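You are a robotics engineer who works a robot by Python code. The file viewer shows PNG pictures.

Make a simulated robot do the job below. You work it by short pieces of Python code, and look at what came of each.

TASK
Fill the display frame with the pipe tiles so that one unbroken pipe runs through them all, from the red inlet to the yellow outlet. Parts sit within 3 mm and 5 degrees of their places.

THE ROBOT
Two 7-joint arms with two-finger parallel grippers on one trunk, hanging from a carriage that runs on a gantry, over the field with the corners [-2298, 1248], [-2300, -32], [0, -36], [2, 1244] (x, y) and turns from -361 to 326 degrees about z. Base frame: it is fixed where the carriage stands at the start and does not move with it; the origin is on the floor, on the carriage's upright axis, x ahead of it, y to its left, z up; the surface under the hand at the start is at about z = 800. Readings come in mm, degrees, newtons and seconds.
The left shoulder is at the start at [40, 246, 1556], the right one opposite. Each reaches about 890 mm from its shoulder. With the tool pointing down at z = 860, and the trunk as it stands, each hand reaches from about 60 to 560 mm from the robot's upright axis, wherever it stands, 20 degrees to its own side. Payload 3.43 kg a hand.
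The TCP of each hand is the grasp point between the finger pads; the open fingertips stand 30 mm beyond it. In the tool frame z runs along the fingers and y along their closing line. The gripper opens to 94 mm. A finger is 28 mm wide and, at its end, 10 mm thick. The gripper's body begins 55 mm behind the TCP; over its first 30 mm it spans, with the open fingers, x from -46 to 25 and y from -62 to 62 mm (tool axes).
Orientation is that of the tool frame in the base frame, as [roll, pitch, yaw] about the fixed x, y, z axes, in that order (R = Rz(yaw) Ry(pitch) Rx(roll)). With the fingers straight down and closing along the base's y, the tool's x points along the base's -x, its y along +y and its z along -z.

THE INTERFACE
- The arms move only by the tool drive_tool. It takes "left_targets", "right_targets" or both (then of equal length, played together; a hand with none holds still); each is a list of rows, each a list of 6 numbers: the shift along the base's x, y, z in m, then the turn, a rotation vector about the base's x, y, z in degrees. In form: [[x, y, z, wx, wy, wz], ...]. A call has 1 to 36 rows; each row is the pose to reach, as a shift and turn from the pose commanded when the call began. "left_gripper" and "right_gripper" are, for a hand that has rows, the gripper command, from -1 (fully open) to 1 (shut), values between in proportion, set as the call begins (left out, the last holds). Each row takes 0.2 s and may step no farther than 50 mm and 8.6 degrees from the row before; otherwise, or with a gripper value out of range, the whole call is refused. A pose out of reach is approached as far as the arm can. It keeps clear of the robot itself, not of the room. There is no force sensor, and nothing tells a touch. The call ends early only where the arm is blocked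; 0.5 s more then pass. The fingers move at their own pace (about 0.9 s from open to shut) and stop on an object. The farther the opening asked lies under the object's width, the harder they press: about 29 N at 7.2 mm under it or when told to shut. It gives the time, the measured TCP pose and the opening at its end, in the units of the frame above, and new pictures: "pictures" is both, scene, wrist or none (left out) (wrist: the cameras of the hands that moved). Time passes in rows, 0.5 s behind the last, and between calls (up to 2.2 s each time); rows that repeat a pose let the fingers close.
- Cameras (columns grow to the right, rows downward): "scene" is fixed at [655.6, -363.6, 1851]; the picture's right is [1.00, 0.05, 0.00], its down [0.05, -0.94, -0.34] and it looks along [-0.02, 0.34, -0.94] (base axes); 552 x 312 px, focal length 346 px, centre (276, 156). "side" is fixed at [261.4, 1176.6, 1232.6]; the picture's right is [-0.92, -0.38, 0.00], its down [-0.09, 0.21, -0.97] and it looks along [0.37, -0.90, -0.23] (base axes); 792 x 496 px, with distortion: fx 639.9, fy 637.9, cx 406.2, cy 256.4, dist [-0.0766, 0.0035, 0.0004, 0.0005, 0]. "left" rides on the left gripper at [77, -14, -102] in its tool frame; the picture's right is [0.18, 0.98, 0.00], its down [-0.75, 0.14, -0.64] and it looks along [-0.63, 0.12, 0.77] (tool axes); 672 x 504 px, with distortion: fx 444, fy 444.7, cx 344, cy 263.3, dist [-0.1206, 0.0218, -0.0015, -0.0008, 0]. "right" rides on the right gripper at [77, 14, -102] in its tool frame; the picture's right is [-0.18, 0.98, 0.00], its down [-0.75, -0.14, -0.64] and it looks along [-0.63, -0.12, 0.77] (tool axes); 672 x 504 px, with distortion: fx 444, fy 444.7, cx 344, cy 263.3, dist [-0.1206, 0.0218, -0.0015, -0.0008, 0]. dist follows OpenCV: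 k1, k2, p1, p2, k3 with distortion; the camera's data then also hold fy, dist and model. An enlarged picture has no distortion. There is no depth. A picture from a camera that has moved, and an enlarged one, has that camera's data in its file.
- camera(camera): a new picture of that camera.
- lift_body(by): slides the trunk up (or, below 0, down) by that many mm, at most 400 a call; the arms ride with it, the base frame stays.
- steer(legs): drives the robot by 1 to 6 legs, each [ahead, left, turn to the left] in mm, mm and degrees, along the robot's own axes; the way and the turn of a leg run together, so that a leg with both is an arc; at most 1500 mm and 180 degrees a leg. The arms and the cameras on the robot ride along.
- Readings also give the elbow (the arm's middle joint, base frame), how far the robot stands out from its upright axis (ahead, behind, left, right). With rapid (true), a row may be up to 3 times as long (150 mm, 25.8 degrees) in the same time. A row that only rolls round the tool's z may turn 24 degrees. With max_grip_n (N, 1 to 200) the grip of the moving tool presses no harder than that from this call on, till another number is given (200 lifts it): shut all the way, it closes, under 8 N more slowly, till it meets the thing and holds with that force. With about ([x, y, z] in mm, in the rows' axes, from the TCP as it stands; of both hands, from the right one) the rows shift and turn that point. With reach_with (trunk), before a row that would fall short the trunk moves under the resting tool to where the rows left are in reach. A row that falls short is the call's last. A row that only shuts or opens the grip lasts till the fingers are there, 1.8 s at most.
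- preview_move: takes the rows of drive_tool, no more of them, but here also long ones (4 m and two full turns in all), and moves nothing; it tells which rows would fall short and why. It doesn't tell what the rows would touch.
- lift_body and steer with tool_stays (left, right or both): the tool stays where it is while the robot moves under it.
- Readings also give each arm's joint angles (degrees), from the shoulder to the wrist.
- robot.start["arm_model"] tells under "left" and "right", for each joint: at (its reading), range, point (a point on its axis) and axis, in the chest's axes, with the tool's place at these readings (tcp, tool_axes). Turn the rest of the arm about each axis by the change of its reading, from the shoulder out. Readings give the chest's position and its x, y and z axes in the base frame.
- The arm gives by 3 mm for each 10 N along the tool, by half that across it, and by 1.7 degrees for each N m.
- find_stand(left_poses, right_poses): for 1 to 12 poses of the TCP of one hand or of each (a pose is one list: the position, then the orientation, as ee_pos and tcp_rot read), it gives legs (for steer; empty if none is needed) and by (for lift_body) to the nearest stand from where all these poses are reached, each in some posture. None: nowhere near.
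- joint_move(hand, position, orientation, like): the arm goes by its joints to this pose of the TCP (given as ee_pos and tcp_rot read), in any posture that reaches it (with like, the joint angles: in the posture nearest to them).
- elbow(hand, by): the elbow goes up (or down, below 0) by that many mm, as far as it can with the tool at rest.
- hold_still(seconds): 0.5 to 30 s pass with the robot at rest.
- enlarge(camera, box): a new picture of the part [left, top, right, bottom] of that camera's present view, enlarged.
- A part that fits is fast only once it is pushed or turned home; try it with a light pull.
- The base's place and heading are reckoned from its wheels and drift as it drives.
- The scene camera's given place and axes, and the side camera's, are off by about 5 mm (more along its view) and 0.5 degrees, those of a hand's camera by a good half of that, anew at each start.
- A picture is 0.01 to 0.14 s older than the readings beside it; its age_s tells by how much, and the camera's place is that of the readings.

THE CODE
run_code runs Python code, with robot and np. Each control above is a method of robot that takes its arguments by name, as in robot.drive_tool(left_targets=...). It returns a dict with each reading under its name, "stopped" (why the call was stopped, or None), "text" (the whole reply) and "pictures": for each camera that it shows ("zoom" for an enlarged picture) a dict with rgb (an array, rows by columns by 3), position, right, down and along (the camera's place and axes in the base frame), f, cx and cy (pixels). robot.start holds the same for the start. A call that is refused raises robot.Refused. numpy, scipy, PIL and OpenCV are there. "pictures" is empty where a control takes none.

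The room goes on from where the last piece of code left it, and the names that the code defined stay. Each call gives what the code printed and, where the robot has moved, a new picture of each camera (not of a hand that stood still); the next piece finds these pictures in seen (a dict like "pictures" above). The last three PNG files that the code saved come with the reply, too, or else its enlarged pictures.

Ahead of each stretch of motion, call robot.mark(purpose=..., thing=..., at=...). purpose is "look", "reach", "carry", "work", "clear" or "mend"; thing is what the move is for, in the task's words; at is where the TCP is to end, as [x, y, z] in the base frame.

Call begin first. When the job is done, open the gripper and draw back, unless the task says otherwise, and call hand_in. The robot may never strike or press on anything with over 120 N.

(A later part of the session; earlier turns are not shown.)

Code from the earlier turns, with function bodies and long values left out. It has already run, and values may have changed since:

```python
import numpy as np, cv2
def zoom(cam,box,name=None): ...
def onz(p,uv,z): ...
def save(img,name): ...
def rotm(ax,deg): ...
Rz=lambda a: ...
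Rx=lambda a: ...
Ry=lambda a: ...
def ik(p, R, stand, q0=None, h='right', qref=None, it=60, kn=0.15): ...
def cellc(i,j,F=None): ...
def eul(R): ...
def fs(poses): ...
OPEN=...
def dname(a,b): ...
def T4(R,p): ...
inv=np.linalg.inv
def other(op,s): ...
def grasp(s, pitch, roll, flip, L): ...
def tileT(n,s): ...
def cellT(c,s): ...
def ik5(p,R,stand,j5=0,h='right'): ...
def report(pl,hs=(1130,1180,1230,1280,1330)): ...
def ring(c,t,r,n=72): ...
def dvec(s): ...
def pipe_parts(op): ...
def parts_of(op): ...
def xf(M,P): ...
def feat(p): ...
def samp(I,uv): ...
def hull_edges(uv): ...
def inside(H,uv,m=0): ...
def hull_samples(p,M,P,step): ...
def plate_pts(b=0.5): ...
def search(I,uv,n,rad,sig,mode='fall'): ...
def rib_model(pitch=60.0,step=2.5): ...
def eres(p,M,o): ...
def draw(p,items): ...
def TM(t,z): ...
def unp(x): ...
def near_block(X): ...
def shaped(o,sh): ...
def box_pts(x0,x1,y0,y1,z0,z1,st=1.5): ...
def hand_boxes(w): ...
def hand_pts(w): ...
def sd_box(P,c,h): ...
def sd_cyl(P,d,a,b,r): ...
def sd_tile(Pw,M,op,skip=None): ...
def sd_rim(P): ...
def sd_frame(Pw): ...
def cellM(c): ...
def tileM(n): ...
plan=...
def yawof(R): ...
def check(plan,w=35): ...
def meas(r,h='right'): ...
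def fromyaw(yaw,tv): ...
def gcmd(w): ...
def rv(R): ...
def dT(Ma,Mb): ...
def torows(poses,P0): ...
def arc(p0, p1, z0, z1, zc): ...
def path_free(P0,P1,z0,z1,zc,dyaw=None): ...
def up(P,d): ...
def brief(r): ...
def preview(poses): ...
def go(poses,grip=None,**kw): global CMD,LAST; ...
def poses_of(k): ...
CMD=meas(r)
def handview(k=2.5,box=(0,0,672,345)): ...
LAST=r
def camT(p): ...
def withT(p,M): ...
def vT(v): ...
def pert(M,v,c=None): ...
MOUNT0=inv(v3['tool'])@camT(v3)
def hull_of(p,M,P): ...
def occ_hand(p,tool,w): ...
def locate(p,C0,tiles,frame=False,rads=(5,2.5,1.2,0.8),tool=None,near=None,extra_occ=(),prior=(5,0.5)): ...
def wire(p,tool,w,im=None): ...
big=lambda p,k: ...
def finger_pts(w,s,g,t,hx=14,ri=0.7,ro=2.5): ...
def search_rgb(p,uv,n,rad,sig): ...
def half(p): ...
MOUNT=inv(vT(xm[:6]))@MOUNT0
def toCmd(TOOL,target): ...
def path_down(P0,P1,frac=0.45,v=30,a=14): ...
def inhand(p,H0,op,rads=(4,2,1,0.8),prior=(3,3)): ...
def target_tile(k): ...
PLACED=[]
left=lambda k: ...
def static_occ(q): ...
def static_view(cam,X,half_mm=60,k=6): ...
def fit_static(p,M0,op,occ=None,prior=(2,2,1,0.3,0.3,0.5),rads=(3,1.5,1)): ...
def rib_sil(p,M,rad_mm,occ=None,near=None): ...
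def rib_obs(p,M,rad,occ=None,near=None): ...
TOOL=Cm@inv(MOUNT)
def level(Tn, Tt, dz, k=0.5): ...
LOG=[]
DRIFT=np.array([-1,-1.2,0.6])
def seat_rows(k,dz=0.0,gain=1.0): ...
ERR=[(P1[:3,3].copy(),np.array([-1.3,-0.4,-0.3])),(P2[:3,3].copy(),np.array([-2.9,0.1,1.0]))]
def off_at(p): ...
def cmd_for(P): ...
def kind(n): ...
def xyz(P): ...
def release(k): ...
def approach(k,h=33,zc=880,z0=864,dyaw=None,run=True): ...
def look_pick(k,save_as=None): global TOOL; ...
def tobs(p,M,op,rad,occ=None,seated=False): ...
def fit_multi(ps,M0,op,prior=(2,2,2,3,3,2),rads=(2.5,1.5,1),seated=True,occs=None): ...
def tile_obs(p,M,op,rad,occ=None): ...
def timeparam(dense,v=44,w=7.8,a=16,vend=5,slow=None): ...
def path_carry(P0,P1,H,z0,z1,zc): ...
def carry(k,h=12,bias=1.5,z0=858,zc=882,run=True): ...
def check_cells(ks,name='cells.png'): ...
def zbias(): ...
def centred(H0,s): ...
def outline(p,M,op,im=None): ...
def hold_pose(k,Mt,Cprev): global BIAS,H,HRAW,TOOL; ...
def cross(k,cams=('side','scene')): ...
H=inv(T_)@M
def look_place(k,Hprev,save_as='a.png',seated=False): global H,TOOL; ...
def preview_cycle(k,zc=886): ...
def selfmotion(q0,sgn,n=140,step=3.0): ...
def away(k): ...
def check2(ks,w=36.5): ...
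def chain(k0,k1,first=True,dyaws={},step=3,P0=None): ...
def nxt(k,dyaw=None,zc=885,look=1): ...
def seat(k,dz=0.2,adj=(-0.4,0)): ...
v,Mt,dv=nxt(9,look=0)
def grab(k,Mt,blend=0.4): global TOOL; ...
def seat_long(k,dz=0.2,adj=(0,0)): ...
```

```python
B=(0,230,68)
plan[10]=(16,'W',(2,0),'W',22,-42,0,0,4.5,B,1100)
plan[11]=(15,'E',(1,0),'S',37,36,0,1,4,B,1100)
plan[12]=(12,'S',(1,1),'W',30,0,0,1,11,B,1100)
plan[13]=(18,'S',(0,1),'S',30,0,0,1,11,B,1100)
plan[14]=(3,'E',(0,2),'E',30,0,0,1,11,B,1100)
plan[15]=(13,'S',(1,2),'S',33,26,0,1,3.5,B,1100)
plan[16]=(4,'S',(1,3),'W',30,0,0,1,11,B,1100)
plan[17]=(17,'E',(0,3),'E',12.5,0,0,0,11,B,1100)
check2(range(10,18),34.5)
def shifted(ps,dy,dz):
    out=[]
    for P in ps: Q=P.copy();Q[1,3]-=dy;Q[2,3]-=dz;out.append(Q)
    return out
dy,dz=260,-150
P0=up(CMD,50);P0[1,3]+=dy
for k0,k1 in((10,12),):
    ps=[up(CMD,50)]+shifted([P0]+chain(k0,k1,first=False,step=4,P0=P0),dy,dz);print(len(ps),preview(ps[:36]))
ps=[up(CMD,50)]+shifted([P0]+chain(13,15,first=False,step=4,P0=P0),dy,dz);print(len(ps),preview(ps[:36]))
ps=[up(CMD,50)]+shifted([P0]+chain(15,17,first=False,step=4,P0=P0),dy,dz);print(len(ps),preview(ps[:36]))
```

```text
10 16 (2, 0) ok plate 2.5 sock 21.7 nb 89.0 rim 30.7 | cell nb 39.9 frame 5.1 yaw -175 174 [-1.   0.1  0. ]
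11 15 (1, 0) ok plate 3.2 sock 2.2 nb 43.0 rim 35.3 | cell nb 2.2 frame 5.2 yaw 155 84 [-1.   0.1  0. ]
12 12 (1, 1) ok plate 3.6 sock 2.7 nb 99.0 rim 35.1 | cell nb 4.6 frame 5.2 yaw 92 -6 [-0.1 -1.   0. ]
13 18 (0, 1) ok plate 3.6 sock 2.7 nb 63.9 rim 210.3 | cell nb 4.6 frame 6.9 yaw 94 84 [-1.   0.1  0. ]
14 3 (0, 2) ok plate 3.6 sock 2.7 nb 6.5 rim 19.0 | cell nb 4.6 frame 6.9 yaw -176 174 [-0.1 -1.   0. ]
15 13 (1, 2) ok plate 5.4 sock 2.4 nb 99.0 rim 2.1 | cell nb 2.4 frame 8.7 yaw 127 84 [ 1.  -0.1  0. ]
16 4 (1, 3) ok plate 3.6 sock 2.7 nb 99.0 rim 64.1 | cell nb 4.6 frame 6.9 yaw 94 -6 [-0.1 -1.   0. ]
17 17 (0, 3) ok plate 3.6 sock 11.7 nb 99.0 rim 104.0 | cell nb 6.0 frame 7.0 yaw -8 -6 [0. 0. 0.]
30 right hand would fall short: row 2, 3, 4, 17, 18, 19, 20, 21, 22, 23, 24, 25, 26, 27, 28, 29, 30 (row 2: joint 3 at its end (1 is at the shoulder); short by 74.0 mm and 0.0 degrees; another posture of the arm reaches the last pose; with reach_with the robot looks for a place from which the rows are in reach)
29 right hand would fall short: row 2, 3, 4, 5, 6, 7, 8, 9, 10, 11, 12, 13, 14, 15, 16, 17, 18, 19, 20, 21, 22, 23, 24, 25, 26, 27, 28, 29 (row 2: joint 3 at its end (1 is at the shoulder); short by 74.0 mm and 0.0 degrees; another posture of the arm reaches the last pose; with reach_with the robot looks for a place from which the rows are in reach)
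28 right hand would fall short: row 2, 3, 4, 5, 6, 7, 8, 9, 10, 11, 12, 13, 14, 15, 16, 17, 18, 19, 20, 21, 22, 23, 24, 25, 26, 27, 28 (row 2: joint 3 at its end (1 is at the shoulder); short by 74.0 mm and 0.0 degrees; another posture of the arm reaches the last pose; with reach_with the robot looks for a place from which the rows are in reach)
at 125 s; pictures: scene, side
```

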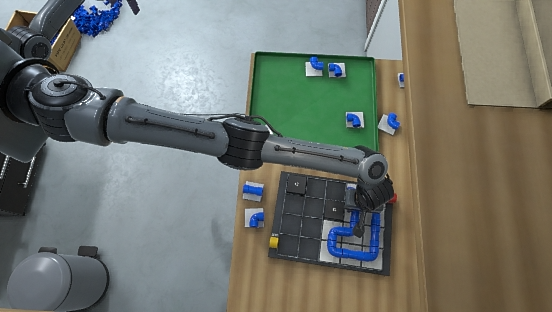

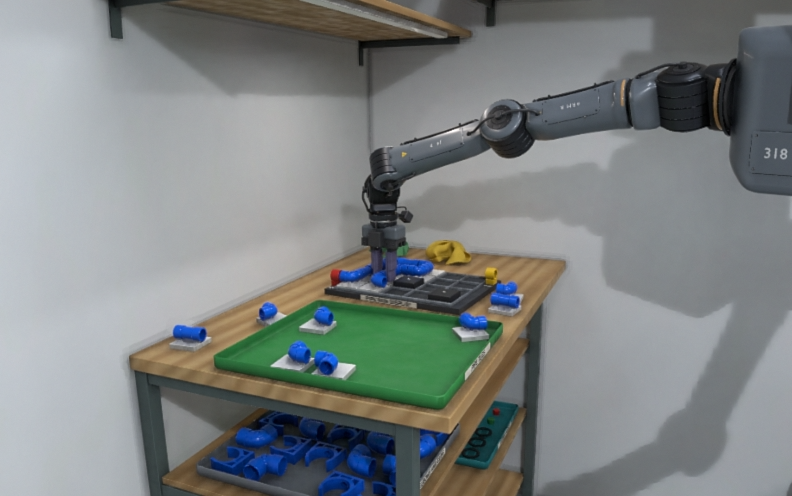

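```python
def short(t): 
    return t if len(t)<40 else t[t.find('row'):][:210]
def test(k0,k1,dy,dz,step=4,dyaws={}):
    P1=shifted([cmd_for(up(poses_of(k0)[0],40))],dy,dz)[0]
    a=path_free(CMD,P1,864,0,890,dyaws.get('first'));a=a[1::step]+[P1]
    ps=a+shifted(chain(k0,k1,first=True,step=step,dyaws=dyaws),dy,dz)
    print((k0,k1,dy,dz),len(a),len(ps),short(preview(ps[:36])))
for dy in(260,300):
    for dz in(-150,-120):
        test(10,10,dy,dz);test(10,11,dy,dz)
for dy in(120,160):
    for dz in(0,-40):
        for k in(12,13,14,15,16): test(k,k+1,dy,dz)
```

```text
(10, 10, 260, -150) 6 12 every row is in reach
(10, 11, 260, -150) 6 21 row 18, 19, 20, 21 (row 18: joint 4 at its end (1 is at the shoulder); short by 113.0 mm and 23.0 degrees; another posture of the arm reaches the last pose; with reach_with the robot looks for a place from whic
(10, 10, 260, -120) 6 12 every row is in reach
(10, 11, 260, -120) 6 21 every row is in reach
(10, 10, 300, -150) 6 12 every row is in reach
(10, 11, 300, -150) 6 21 row 18, 19, 20, 21 (row 18: joint 4 at its end (1 is at the shoulder); short by 109.0 mm and 21.0 degrees; another posture of the arm reaches the last pose; with reach_with the robot looks for a place from whic
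(10, 10, 300, -120) 6 12 every row is in reach
(10, 11, 300, -120) 6 21 every row is in reach
(12, 13, 120, 0) 3 17 every row is in reach
(13, 14, 120, 0) 4 19 every row is in reach
(14, 15, 120, 0) 5 20 every row is in reach
(15, 16, 120, 0) 4 20 every row is in reach
(16, 17, 120, 0) 4 18 every row is in reach
(12, 13, 120, -40) 3 17 row 6 (row 6: joint 5 at its end (1 is at the shoulder); short by 14.0 mm and 4.0 degrees; another posture of the arm reaches the last pose; with reach_with the robot looks for a place from which the rows are i
(13, 14, 120, -40) 4 19 row 12, 13 (row 12: joint 5 at its end (1 is at the shoulder); short by 142.0 mm and 27.0 degrees; another posture of the arm reaches the last pose; with reach_with the robot looks for a place from which the ro
(14, 15, 120, -40) 5 20 row 9, 10, 11, 12, 13, 14, 15, 16, 17, 18, 19, 20 (row 9: joint 5 at its end (1 is at the shoulder); short by 150.0 mm and 2.0 degrees; another posture of the arm reaches the last pose; with reach_with the robo
(15, 16, 120, -40) 4 20 row 14, 15 (row 14: joint 1 at its end (1 is at the shoulder); short by 47.0 mm and 1.0 degrees; another posture of the arm reaches the last pose; with reach_with the robot looks for a place from which the rows
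(16, 17, 120, -40) 4 18 row 8, 9, 10, 11, 12, 13, 14, 15, 16, 17, 18 (row 8: joint 3, 5 at its end (1 is at the shoulder); short by 163.0 mm and 27.0 degrees; another posture of the arm reaches the last pose; with reach_with the robot
(12, 13, 160, 0) 3 17 every row is in reach
(13, 14, 160, 0) 4 19 every row is in reach
(14, 15, 160, 0) 5 20 every row is in reach
(15, 16, 160, 0) 4 20 every row is in reach
(16, 17, 160, 0) 4 18 every row is in reach
(12, 13, 160, -40) 3 17 every row is in reach
(13, 14, 160, -40) 4 19 row 12 (row 12: joint 5 at its end (1 is at the shoulder); short by 106.0 mm and 20.0 degrees; another posture of the arm reaches the last pose; with reach_with the robot looks for a place from which the rows a
(14, 15, 160, -40) 5 20 row 8, 9, 10, 11, 12, 13, 14, 15, 16, 17, 18, 19, 20 (row 8: joint 5 at its end (1 is at the shoulder); short by 17.0 mm and 0.0 degrees; another posture of the arm reaches the last pose; with reach_with the ro
(15, 16, 160, -40) 4 20 row 14 (row 14: joint 1 at its end (1 is at the shoulder); short by 23.0 mm and 0.0 degrees; another posture of the arm reaches the last pose; with reach_with the robot looks for a place from which the rows are
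(16, 17, 160, -40) 4 18 row 7, 8, 9, 10, 11, 12, 13, 14, 15, 16, 17, 18 (row 7: joint 3, 5 at its end (1 is at the shoulder); short by 18.0 mm and 3.0 degrees; another posture of the arm reaches the last pose; with reach_with the robo
at 125 s; pictures: scene, side
```

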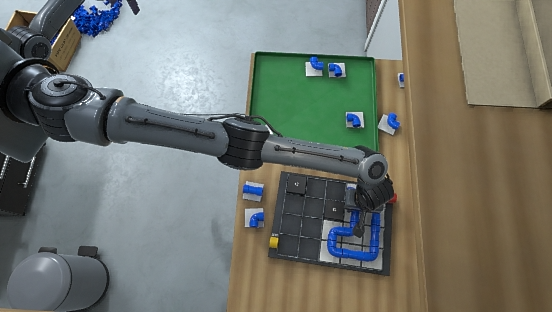

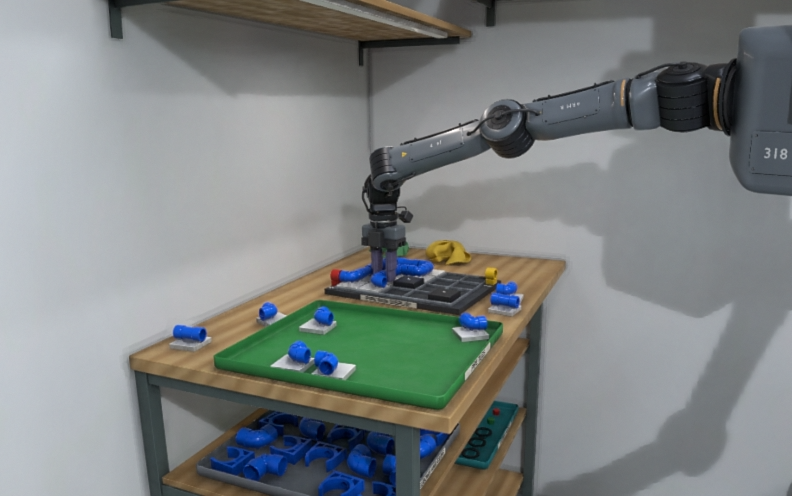

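```python
for dy in(280,320):
    for dz in(-135,-105,-90,-70,-50):
        test(10,11,dy,dz,step=3)
for dy,dz in((140,10),(140,30),(200,10),(240,0)):
    for k in(11,12,14,16): test(k,k+1,dy,dz,step=3)
```

```text
(10, 11, 280, -135) 7 25 every row is in reach
(10, 11, 280, -105) 7 25 row 18 (row 18: the arm is stretched; short by 11.0 mm and 1.0 degrees; another posture of the arm reaches the last pose; with reach_with the robot looks for a place from which the rows are in reach)
(10, 11, 280, -90) 7 25 row 21, 22, 23, 24, 25 (row 21: joint 4 at its end (1 is at the shoulder); short by 70.0 mm and 14.0 degrees; another posture of the arm reaches the last pose; with reach_with the robot looks for a place from w
(10, 11, 280, -70) 7 25 row 19, 21, 22, 23, 24, 25 (row 19: joint 3, 4 at its end (1 is at the shoulder); short by 11.0 mm and 0.0 degrees; another posture of the arm reaches the last pose; with reach_with the robot looks for a place 
(10, 11, 280, -50) 7 25 row 8, 19, 20 (row 8: joint 3 at its end (1 is at the shoulder); short by 10.0 mm and 0.0 degrees; another posture of the arm reaches the last pose; with reach_with the robot looks for a place from which the ro
(10, 11, 320, -135) 7 25 every row is in reach
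(10, 11, 320, -105) 7 25 every row is in reach
(10, 11, 320, -90) 7 25 row 21, 22, 23, 24, 25 (row 21: joint 4 at its end (1 is at the shoulder); short by 67.0 mm and 13.0 degrees; another posture of the arm reaches the last pose; with reach_with the robot looks for a place from w
(10, 11, 320, -70) 7 25 row 19 (row 19: joint 3 at its end (1 is at the shoulder); short by 11.0 mm and 0.0 degrees; another posture of the arm reaches the last pose; with reach_with the robot looks for a place from which the rows are
(10, 11, 320, -50) 7 25 row 19, 20, 21, 22, 23, 24, 25 (row 19: joint 3, 4 at its end (1 is at the shoulder); short by 31.0 mm and 0.0 degrees; another posture of the arm reaches the last pose; with reach_with the robot looks for a pl
(11, 12, 140, 10) 6 24 row 4, 5, 6, 7, 8, 9 (row 4: joint 3 at its end (1 is at the shoulder); short by 27.0 mm and 11.0 degrees; another posture of the arm reaches the last pose; with reach_with the robot looks for a place from whic
(12, 13, 140, 10) 3 22 every row is in reach
(14, 15, 140, 10) 7 25 every row is in reach
(16, 17, 140, 10) 5 21 every row is in reach
(11, 12, 140, 30) 6 24 row 4, 5, 6, 7, 8, 9 (row 4: joint 3, 4 at its end (1 is at the shoulder); short by 32.0 mm and 13.0 degrees; another posture of the arm reaches the last pose; with reach_with the robot looks for a place from w
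(12, 13, 140, 30) 4 23 every row is in reach
(14, 15, 140, 30) 7 25 every row is in reach
(16, 17, 140, 30) 5 21 every row is in reach
(11, 12, 200, 10) 6 24 row 4, 5, 6, 7, 8 (row 4: joint 3, 4 at its end (1 is at the shoulder); short by 4.0 mm and 1.0 degrees; another posture of the arm reaches the last pose; with reach_with the robot looks for a place from which 
(12, 13, 200, 10) 3 22 every row is in reach
(14, 15, 200, 10) 7 25 every row is in reach
(16, 17, 200, 10) 4 20 every row is in reach
(11, 12, 240, 0) 6 24 row 5, 6, 7, 8 (row 5: joint 3, 4 at its end (1 is at the shoulder); short by 25.0 mm and 7.0 degrees; another posture of the arm reaches the last pose; with reach_with the robot looks for a place from which th
(12, 13, 240, 0) 3 22 every row is in reach
(14, 15, 240, 0) 7 25 every row is in reach
(16, 17, 240, 0) 4 20 row 12 (row 12: joint 3 at its end (1 is at the shoulder); short by 30.0 mm and 0.0 degrees; another posture of the arm reaches the last pose; with reach_with the robot looks for a place from which the rows are
at 125 s; pictures: scene, side
```

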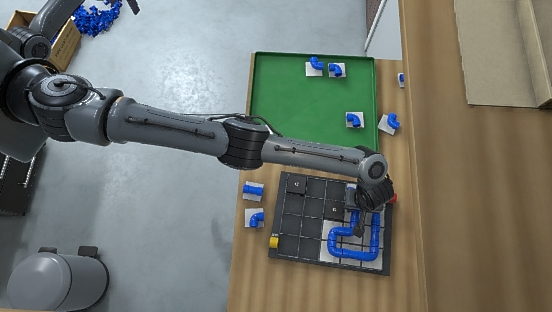

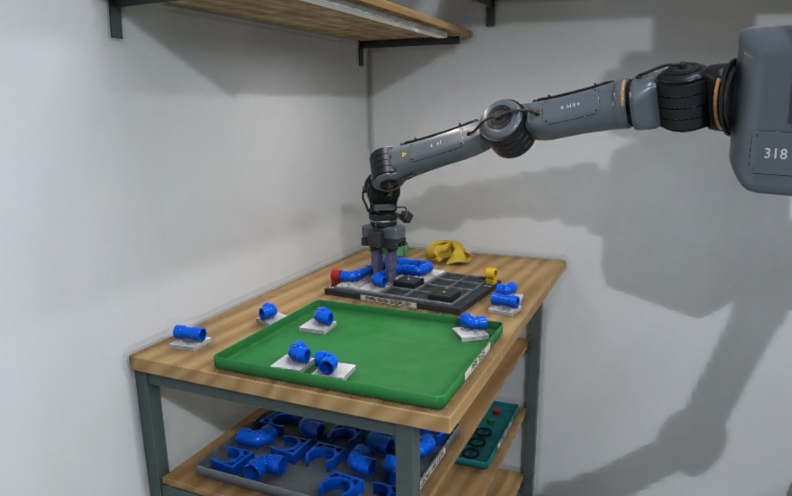

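```python
def restand(ps,dy,dz,dth):
    c=np.array([0,-30.6,0]);Rm=Rz(-dth);out=[]
    for P in ps: out.append(T4(Rm@P[:3,:3],Rm@(P[:3,3]-c-[0,dy,dz])+c))
    return out
def test2(dy,dz,dth,ext=0,step=3):
    P1=restand([cmd_for(up(poses_of(10)[0],40))],dy,dz,dth)[0]
    a=path_free(CMD,P1,864,0,890);a=a[1::step]+[P1]
    c=chain(10,10,first=True,step=step);Q1=cmd_for(poses_of(11)[0]);Q1[0,3]+=ext;c[0][0,3]+=ext
    c+=path_free(c[-1],up(Q1,36),864,880,885)[1::2]+[up(Q1,36),Q1]
    ps=a+restand(c,dy,dz,dth);print((dy,dz,dth,ext),len(a),len(ps),short(preview(ps[:36])))
for dth,dy in((0,280),(0,250),(12,230),(12,200)):
    for dz in(-125,-150):
        for ext in(0,12): test2(dy,dz,dth,ext)
```

```text
(280, -125, 0, 0) 7 21 every row is in reach
(280, -125, 0, 12) 7 22 every row is in reach
(280, -150, 0, 0) 7 21 every row is in reach
(280, -150, 0, 12) 7 22 row 19, 20, 21, 22 (row 19: joint 3, 4 at its end (1 is at the shoulder); short by 9.0 mm and 1.0 degrees; another posture of the arm reaches the last pose; with reach_with the robot looks for a place from whic
(250, -125, 0, 0) 7 21 every row is in reach
(250, -125, 0, 12) 7 22 row 8 (row 8: joint 3 at its end (1 is at the shoulder); short by 8.0 mm and 0.0 degrees; another posture of the arm reaches the last pose; with reach_with the robot looks for a place from which the rows are in
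(250, -150, 0, 0) 7 21 every row is in reach
(250, -150, 0, 12) 7 22 row 19, 20, 21, 22 (row 19: joint 3, 4 at its end (1 is at the shoulder); short by 9.0 mm and 1.0 degrees; another posture of the arm reaches the last pose; with reach_with the robot looks for a place from whic
(230, -125, 12, 0) 6 20 every row is in reach
(230, -125, 12, 12) 6 21 row 21 (row 21: joint 1 at its end (1 is at the shoulder); short by 3.0 mm and 0.0 degrees; another posture of the arm reaches the last pose; with reach_with the robot looks for a place from which the rows are 
(230, -150, 12, 0) 6 20 every row is in reach
(230, -150, 12, 12) 6 21 every row is in reach
(200, -125, 12, 0) 6 20 every row is in reach
(200, -125, 12, 12) 6 21 row 21 (row 21: joint 1 at its end (1 is at the shoulder); short by 10.0 mm and 0.0 degrees; another posture of the arm reaches the last pose; with reach_with the robot looks for a place from which the rows are
(200, -150, 12, 0) 6 20 row 12, 13, 14 (row 12: joint 2, 5 at its end (1 is at the shoulder); short by 63.0 mm and 1.0 degrees; another posture of the arm reaches the last pose; with reach_with the robot looks for a place from which t
(200, -150, 12, 12) 6 21 row 12, 13, 14, 19, 20, 21 (row 12: joint 2, 5 at its end (1 is at the shoulder); short by 62.0 mm and 1.0 degrees; another posture of the arm reaches the last pose; with reach_with the robot looks for a place
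at 125 s; pictures: scene, side
```

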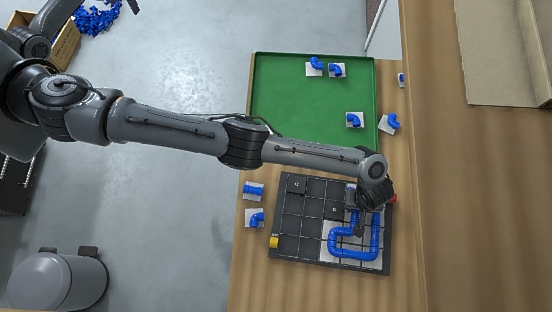

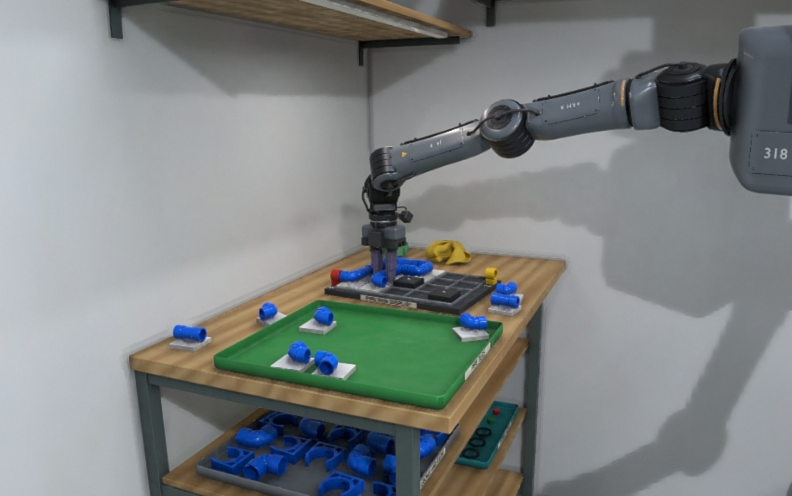

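```python
plan[11]=(15,'E',(1,0),'S',37.7,38,0,1,3.3,B,1125);check2([11],34.5)
release(9)
P1,_=poses_of(10);dy,dz=290,-125
G=shifted([cmd_for(up(P1,42))],dy,dz)[0]
ps=path_free(CMD,G,866,0,895);t=preview(ps+[up(G,-44)]);print(len(ps),t);assert 'every row is in reach' in t
robot.mark(purpose='reach',thing='straight pipe tile at the far corner of the bench',at=xyz(P1))
go(ps)
def ride(r):
    global CMD,LAST
    d=dT(meas(LAST),meas(r));brief(r);LAST=r;return d
hd=np.radians(67.8);before=LAST
r=robot.steer(legs=[[float(dy*np.sin(hd)),float(dy*np.cos(hd)),0]]);print(ride(r));assert not r['stopped']
print(r['text'])
```

```text
11 15 (1, 0) ok plate 3.5 sock 1.9 nb 40.7 rim 34.8 | cell nb 1.9 frame 5.2 yaw 155 84 [-1.   0.1  0. ]
t 125.4 stop None pos [879.3, -165.3, 860.4] rot [-179.9, 0.2, -94.9] w 31.7 
  q [66.6, 74.5, -125.9, 20.8, -52.3, 49.1, 38.9] elbow [574.2, -112.5, 1191.0] chest [0.1, -30.6, 1252.3] [-1.0, -30.3, 67.8]
  rows 1 meas-cmd [-1.18  1.83  0.06  0.09 -0.27  0.1 ]
18 every row is in reach
t 129.3 stop None pos [1035.2, 0.7, 1008.9] rot [179.9, -41.6, 5.2] w 31.7 
  q [91.3, 71.9, -114.4, 26.9, -40.6, 3.1, -62.1] elbow [585.0, -84.0, 1248.2] chest [0.5, -30.9, 1257.7] [-1.0, -30.3, 67.8]
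  rows 18 meas-cmd [-0.18  1.14 -2.52 -0.11  0.39  0.12]
t 131.7 stop None pos [1035.8, 297.1, 1011.6] rot [180.0, -41.7, 5.0] w 31.7 
  q [91.5, 72.1, -114.3, 27.3, -40.7, 2.8, -62.1] elbow [582.2, 208.9, 1247.9] chest [1.0, 263.7, 1256.4] [0.4, 266.5, 67.6]
[  0.6  296.4    2.7    0.08  -0.09  -0.13]
t: 131.7
left_ee_pos: [22.8, 874.2, 803.6]
left_tcp_rot: [180.0, 0.0, -112.4]
left_width: 94.0
left_joint angles: [25.2, -1.9, -1.8, 74.3, -6.2, -99.6, 8.6]
left_elbow: [-135.3, 548.6, 963.8]
right_ee_pos: [1035.8, 297.1, 1011.6]
right_tcp_rot: [180.0, -41.7, 5.0]
right_width: 31.7
right_joint angles: [91.5, 72.1, -114.3, 27.3, -40.7, 2.8, -62.1]
right_elbow: [582.2, 208.9, 1247.9]
trunk travel left (down, up): [-410.0, 371.0]
robot x, y, heading: [0.4, 266.5, 67.6]
stands out: [619.0, 94.0, 306.0, 984.0]
chest position: [1.0, 263.7, 1256.4]
chest axes: [[0.379, 0.9254, 0.0003], [-0.9254, 0.379, 0.0001], [0.0, -0.0003, 1.0]]
at 132 s; pictures: scene, right, left, side
```

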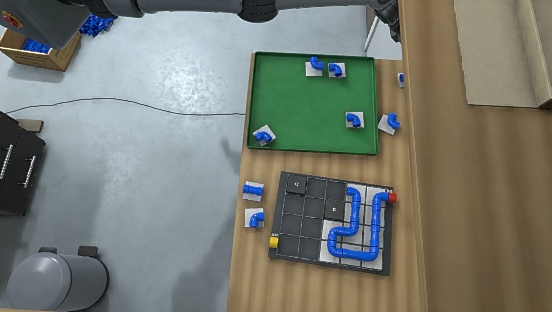

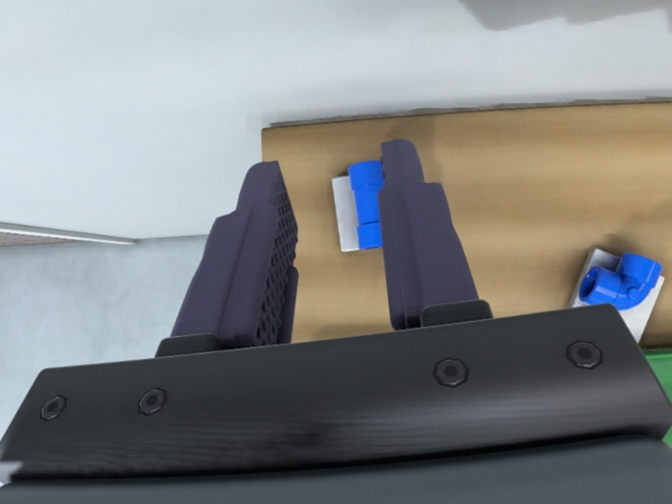

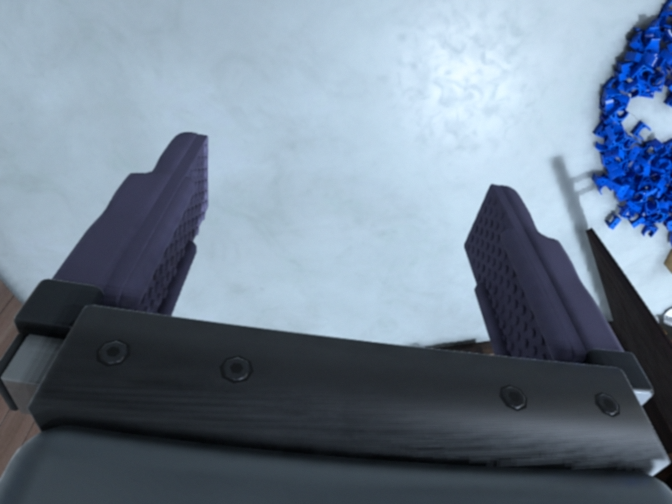

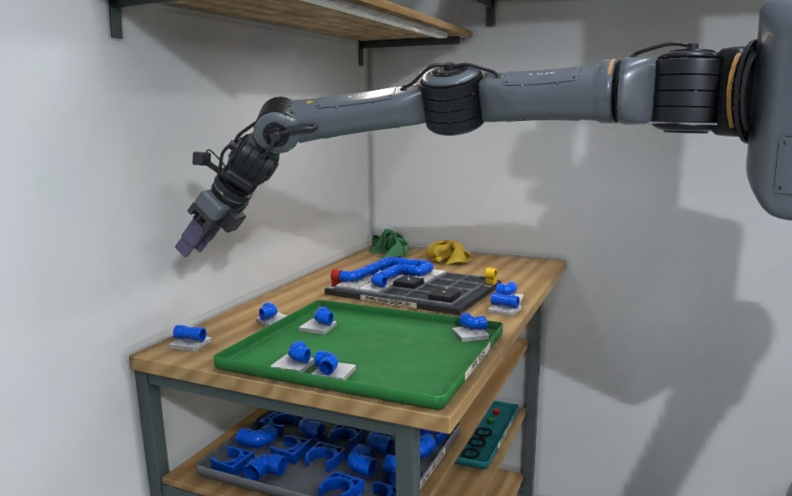

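```python
pl=zoom('left',[480,130,672,504]);save(pl['rgb'],'a.png');print({a:b for a,b in pl.items() if a!='rgb'})
L2=seen['left']
for uv in [(590,231),(672,350),(610,315),(557,157),(672,460)]:
    print(uv,[onz(L2,np.array(uv,float),z).round() for z in(0,300,500,650)])
m=check_cells([9])
```

```text
{'position': array([  6.1, 796.4, 906. ]), 'right': array([-0.98,  0.2 ,  0.  ]), 'down': array([0.16, 0.75, 0.64]), 'along': array([ 0.13,  0.63, -0.77]), 'f': 543.0, 'cx': 189.4, 'cy': 175.8, 'age_s': 0.03}
(590, 231) [array([-490., 1564.,    0.]), array([-326., 1310.,  300.]), array([-216., 1140.,  500.]), array([-134., 1013.,  650.])]
(672, 350) [array([-883., 2163.,    0.]), array([-589., 1710.,  300.]), array([-392., 1409.,  500.]), array([-245., 1182.,  650.])]
(610, 315) [array([-609., 1916.,    0.]), array([-405., 1545.,  300.]), array([-269., 1298.,  500.]), array([-168., 1113.,  650.])]
(557, 157) [array([-381., 1330.,   -0.]), array([-253., 1153.,  300.]), array([-167., 1035.,  500.]), array([-103.,  947.,  650.])]
(672, 460) [array([-1183.,  3130.,     0.]), array([-789., 2357.,  300.]), array([-527., 1842.,  500.]), array([-330., 1456.,  650.])]
cell (3, 1) dx dy dz [-0.67  0.04  0.02] rot [-0.22  0.97  0.47] [182, 39] 0.15
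at 132 s; pictures: a.png, cells.png
```

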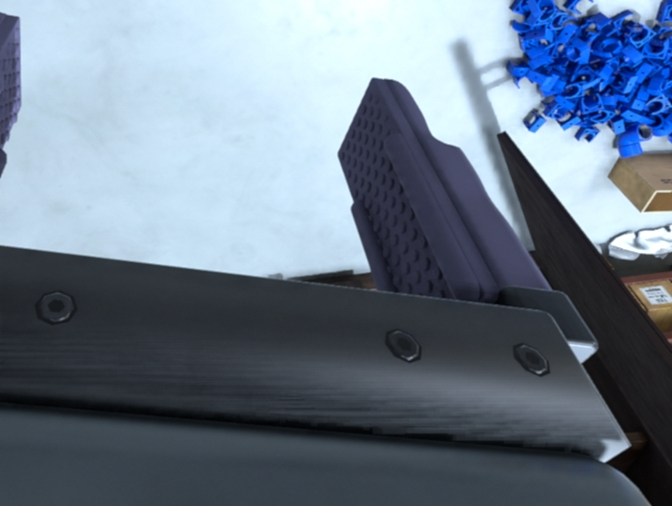

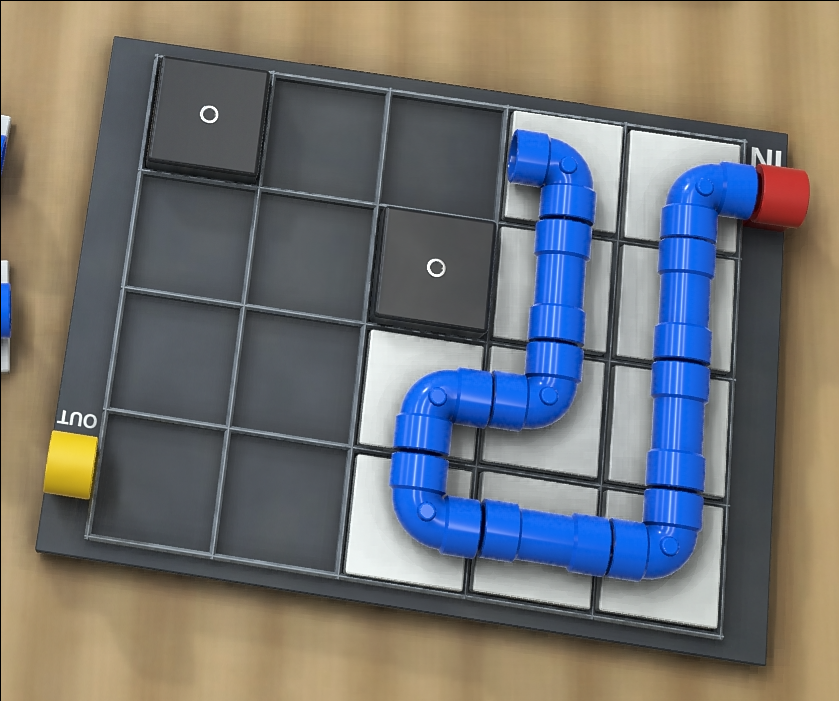

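```python
r=robot.lift_body(by=-125);print(ride(r));assert not r['stopped']
CMD=CMD.copy();CMD[:3,3]+=[0.5,294.6,-125];print('meas-cmd',dT(CMD,meas(r)))
ERR_A=ERR;ERR=[(np.array([900,0,850.]),np.array([-2.2,-0.7,0.]))]
v=handview();C0=camT(v)@inv(MOUNT0)@MOUNT;C0[:3,3]+=DRIFT
q=withT(v,C0);im=q['rgb'].copy()
for n in(16,15): im=outline(q,tileM(n),OPEN[n],im)
save(cv2.resize(im,None,fx=0.7,fy=0.7,interpolation=cv2.INTER_AREA),'a.png')
```

```text
t 133.8 stop None pos [1035.4, 295.8, 886.9] rot [180.0, -41.7, 5.0] w 31.7 
  q [91.0, 72.2, -113.3, 27.3, -40.8, 2.5, -62.5] elbow [581.3, 211.3, 1122.1] chest [0.8, 264.6, 1132.1] [0.5, 266.8, 67.6]
[  -0.4   -1.3 -124.7    0.     0.     0. ]
meas-cmd [-0.48  1.64  0.48 -0.03  0.3  -0.02]
at 134 s; pictures: scene, right, left, side, a.png
```

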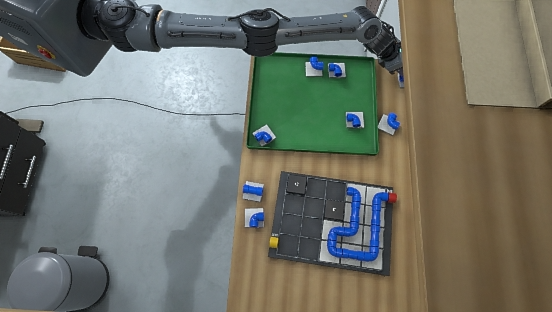

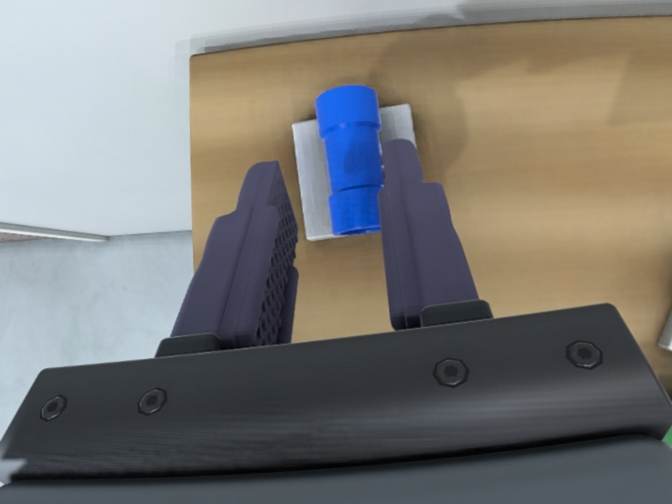

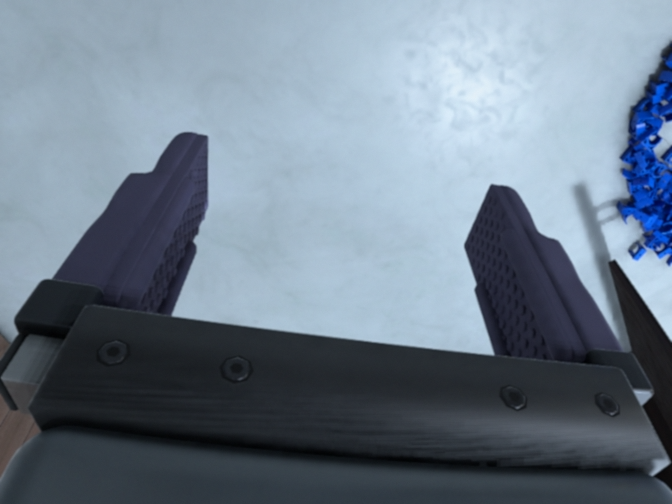

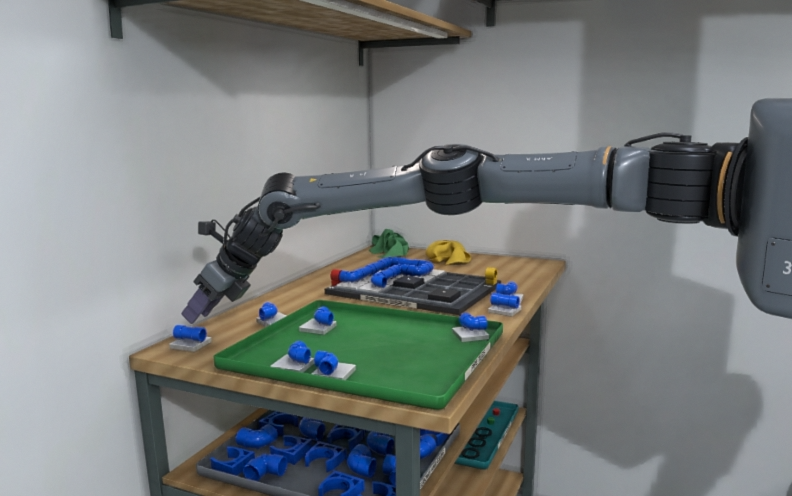

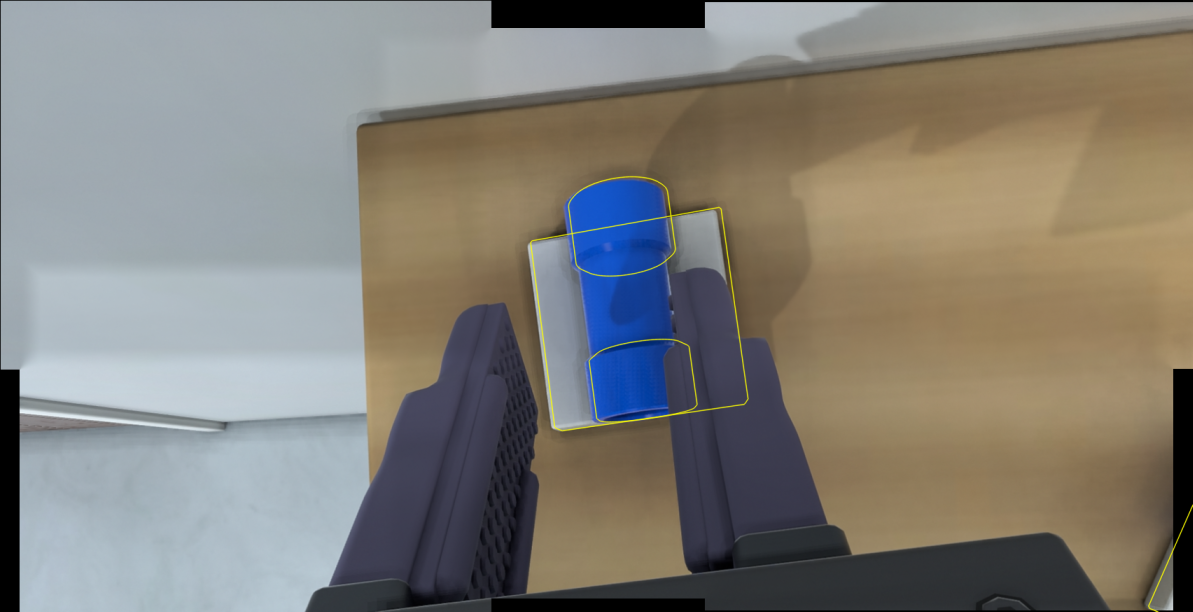

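```python
def look_pick(k,save_as=None):
    global TOOL
    v=handview();C0=camT(v)@inv(MOUNT0)@MOUNT;C0[:3,3]+=DRIFT
    Cm,it,e=locate(v,C0,PLACED+left(k),frame=True,prior=(2,0.1));v['map']=Cm;TOOL=Cm@inv(MOUNT);n=plan[k][0]
    M,o,dv=fit_static(withT(v,Cm),tileM(n),OPEN[n],occ_hand(withT(v,Cm),TOOL,v['w']),prior=(1,1,0.02,0.02,0.02,0.7),rads=(2,1))
    print('fit',round(e,2),sum(len(q['X']) for _,q in it),'tool-cmd',dT(CMD,TOOL),'tool-reading',dT(v['tool'],TOOL),'\ntile vs map',dv,len(o['X']),'tool-target',dT(poses_of(k)[0],TOOL))
    LOG.append(dict(k=k,cmd=CMD.copy(),tool=TOOL.copy(),read=v['tool'],cam=camT(v),q=LAST['right_joint angles']))
    if save_as: save(cv2.resize(draw(withT(v,Cm),it),None,fx=0.6,fy=0.6,interpolation=cv2.INTER_AREA),save_as)
    return v,M,dv
v,Mt,dv=look_pick(10,'a.png')
ERR=[(CMD[:3,3].copy(),dT(CMD,TOOL)[:3])]
ps=chain(10,11);print(len(ps),short(preview(ps)))
```

```text
fit 0.04 196 tool-cmd [-1.66 -0.65  0.88  0.2   0.15  0.04] tool-reading [-1.17 -2.29  0.4   0.23 -0.15  0.06] 
tile vs map [-0.    0.   -0.   -0.   -0.   -0.03] 196 tool-target [ 0.88  4.4  42.86  0.2   0.15  0.04]
18 every row is in reach
at 134 s; pictures: scene, side, a.png
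```

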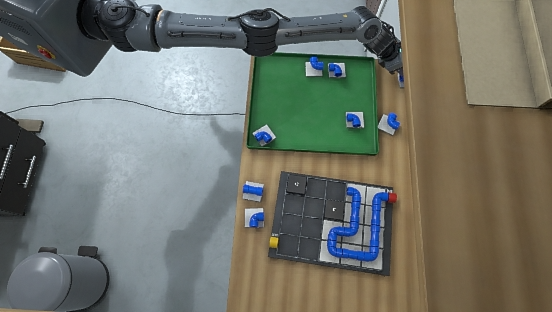

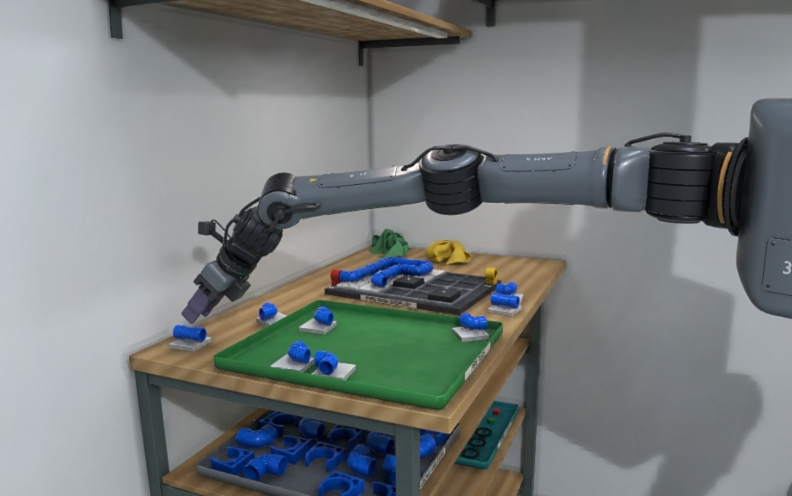

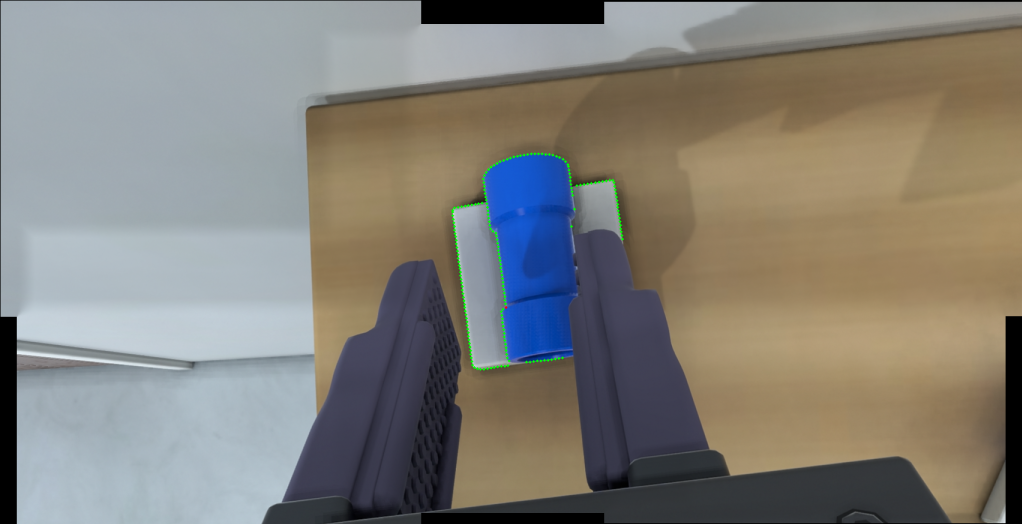

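```python
grab(10,Mt)
ERR.append((np.array([800,-110,860.]),np.array([-2.4,-0.6,0.2])))
v=carry(10,bias=1.7,zc=886);cross(10)
```

```text
t 134.9 stop None pos [1034.4, 290.0, 843.7] rot [180.0, -41.7, 4.9] w 31.7 
  q [81.3, 70.2, -112.1, 24.4, -34.9, 6.3, -57.4] elbow [581.5, 218.5, 1100.0] chest [0.6, 264.4, 1132.0] [0.4, 266.8, 67.6]
  rows 4 meas-cmd [-0.6   0.22 -0.87  0.18  0.45 -0.05]
fit 0.07 147 tool-cmd [-1.37 -1.7   0.62  0.48  0.37  0.11] tool-reading [-0.76 -1.92  1.49  0.31 -0.08  0.16] 
tile vs map [-0.    0.03 -0.   -0.    0.   -0.1 ] 147 tool-target [ 0.29 -1.03  0.74  0.28  0.22  0.04]
t 135.9 stop None pos [1034.5, 290.2, 843.8] rot [179.4, -41.6, 5.3] w 25.7 
  q [81.3, 69.9, -112.3, 23.9, -35.2, 6.2, -57.6] elbow [581.4, 222.3, 1097.2] chest [0.6, 264.4, 1132.0] [0.4, 266.8, 67.6]
  rows 1 meas-cmd [-0.5   0.42 -0.77 -0.28  0.51 -0.05]
hand moved [0. 0. 0. 0. 0. 0.] 0
tile moved [-0.11 -0.56  0.    0.    0.    0.14] vs centred [-0.19  0.36  0.    0.    0.    0.08] 172 res 0.08
18 every row is in reach
t 140.0 stop None pos [785.7, -109.6, 872.3] rot [-179.4, -41.6, -6.1] w 25.7 
  q [149.4, 146.7, -68.4, 81.8, -78.1, -52.5, -120.2] elbow [383.3, -9.4, 905.0] chest [-0.1, 264.3, 1131.1] [0.4, 266.8, 67.6]
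  rows 18 meas-cmd [ 0.13  1.13 -0.53  0.17  0.19 -0.04]
in hand: n 140 median 0.07 p85 0.20
fit 0.09 [74, 21, 13, 100] tool-cmd [-1.5   0.28  1.06  1.    0.17 -0.32] tool-reading [-1.63 -0.85  1.59  0.83 -0.02 -0.28] 
TILE-TARGET [-0.92  1.43 12.69  1.    0.17 -0.32]
side says [-0.24 -0.04 -0.93  0.26 -0.03  0.98] 116
scene says [-0.86  0.2  -0.   -0.    0.    0.54] 125
at 140 s; pictures: scene, right, side, g.png, a.png, x.png
```

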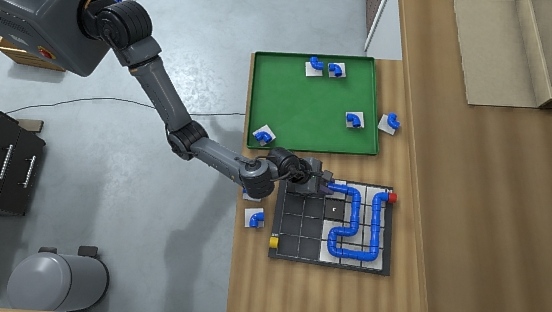

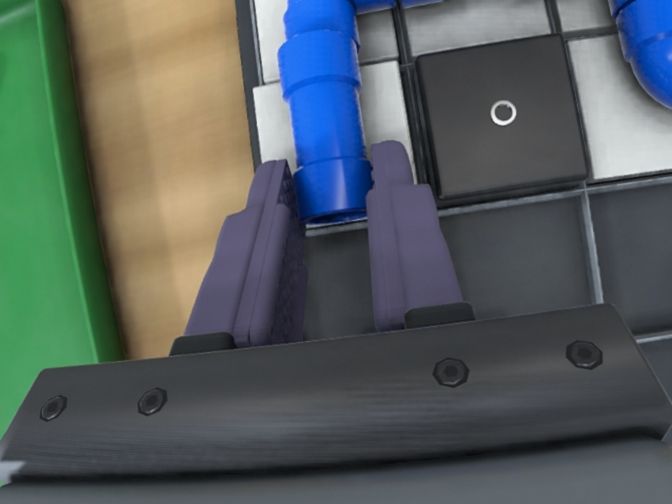

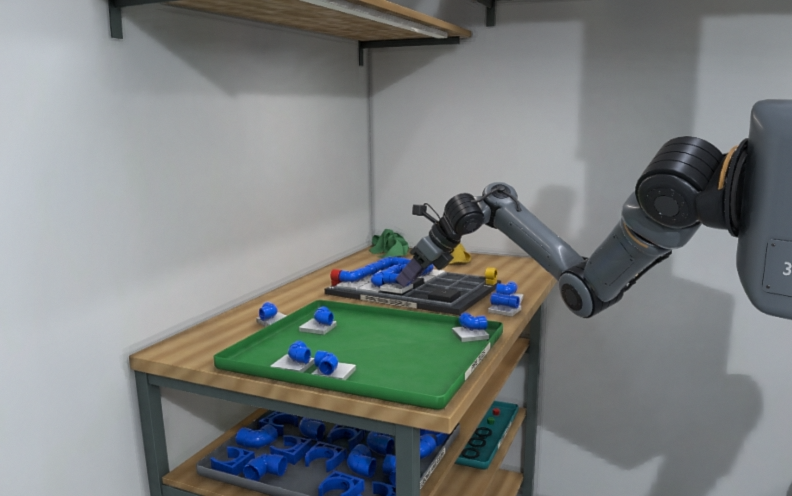

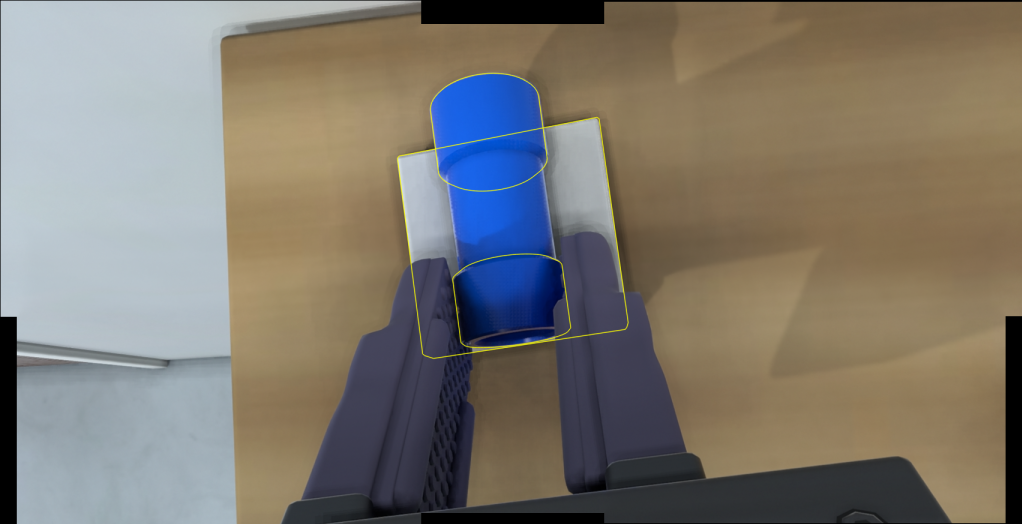

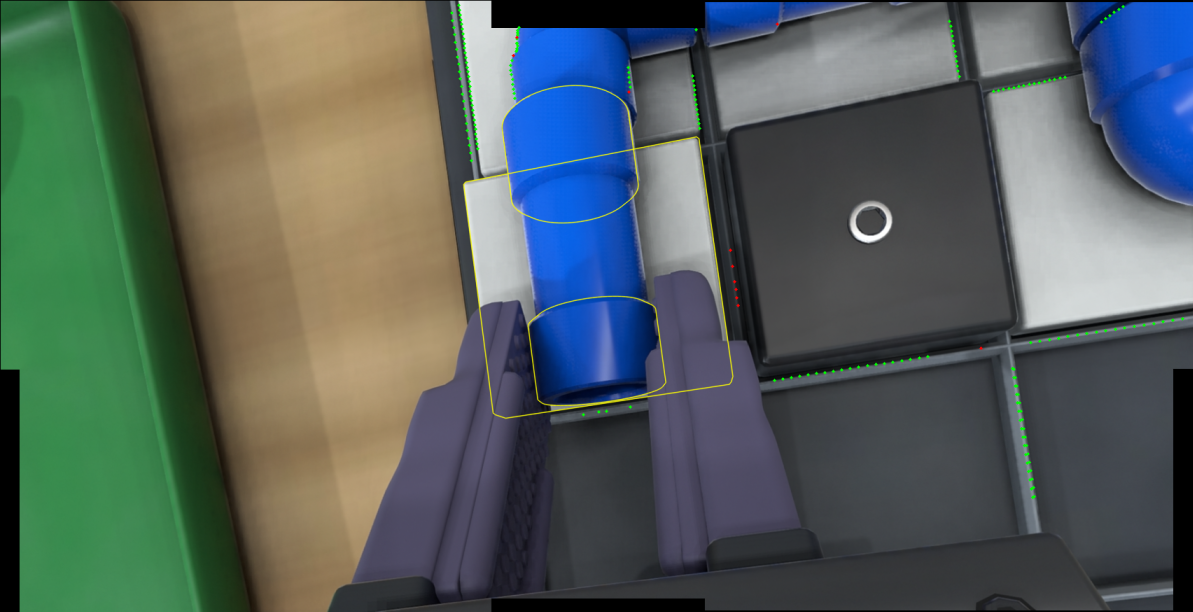

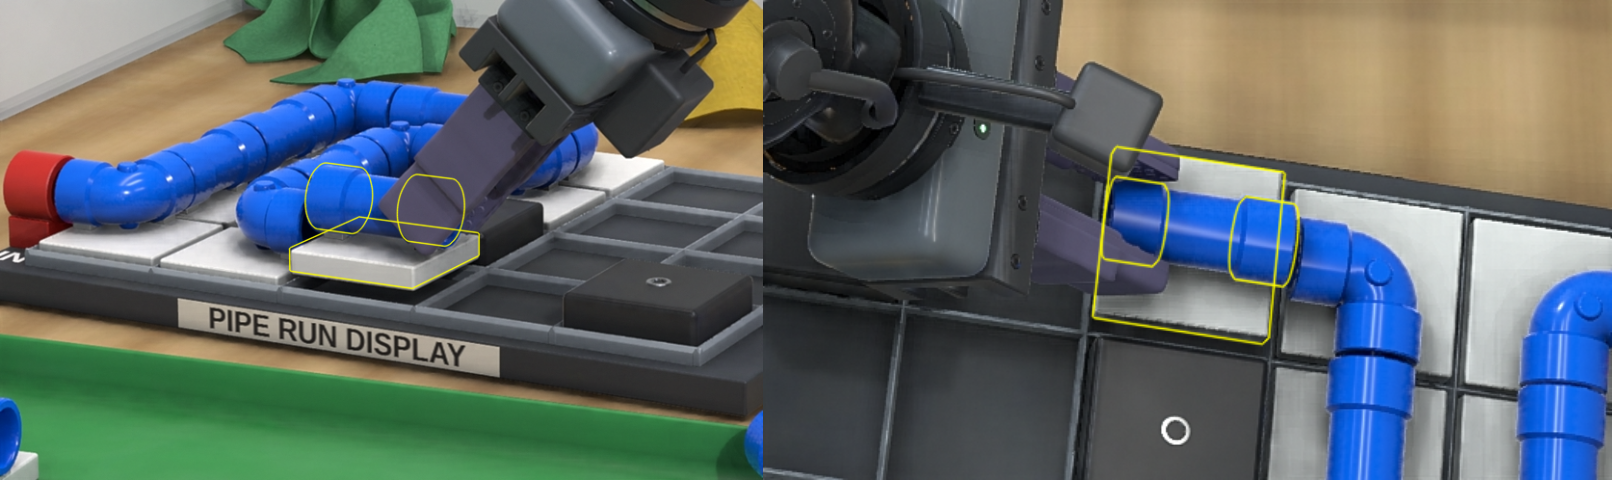

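```python
def fuse(k):
    global H
    Tn=TOOL@H;op=OPEN[plan[k][0]];ps=[static_view(c,Tn[:3,3]) for c in('side','scene')]
    M,os_,dv=fit_multi(ps,Tn,op,prior=(0.25,0.25,0.25,0.12,0.12,0.12),rads=(2,1.2,1),seated=False,occs=[None,occ_hand(ps[1],TOOL,26)])
    print('fused shift',dv,[len(o['X']) for o in os_],'TILE-TARGET',dT(target_tile(k),M));return M
M=fuse(10);Hhand=H.copy();H=inv(TOOL)@M
rows=seat_rows(10,0.0);print(short(preview(rows)))
ps=rows+chain(11,11,first=False,step=1,P0=rows[-1])[:24];print(len(ps),short(preview(ps)))
ps=rows+chain(11,11,first=False,step=2,P0=rows[-1]);print(len(ps),short(preview(ps)))
```

```text
fused shift [-0.64  0.41 -0.68 -0.    0.05  0.45] [113, 129] TILE-TARGET [-1.55  1.84 12.01  0.99  0.22  0.13]
every row is in reach
27 row 12, 13, 14, 15, 16, 17 (row 12: joint 1, 3 at its end (1 is at the shoulder); short by 21.0 mm and 1.0 degrees; another posture of the arm reaches the last pose; with reach_with the robot looks for a place 
18 row 8, 9, 10, 11, 12 (row 8: joint 1, 3 at its end (1 is at the shoulder); short by 22.0 mm and 1.0 degrees; another posture of the arm reaches the last pose; with reach_with the robot looks for a place from wh
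at 140 s; pictures: scene, side, 795_zoom.png, 796_zoom.png
```

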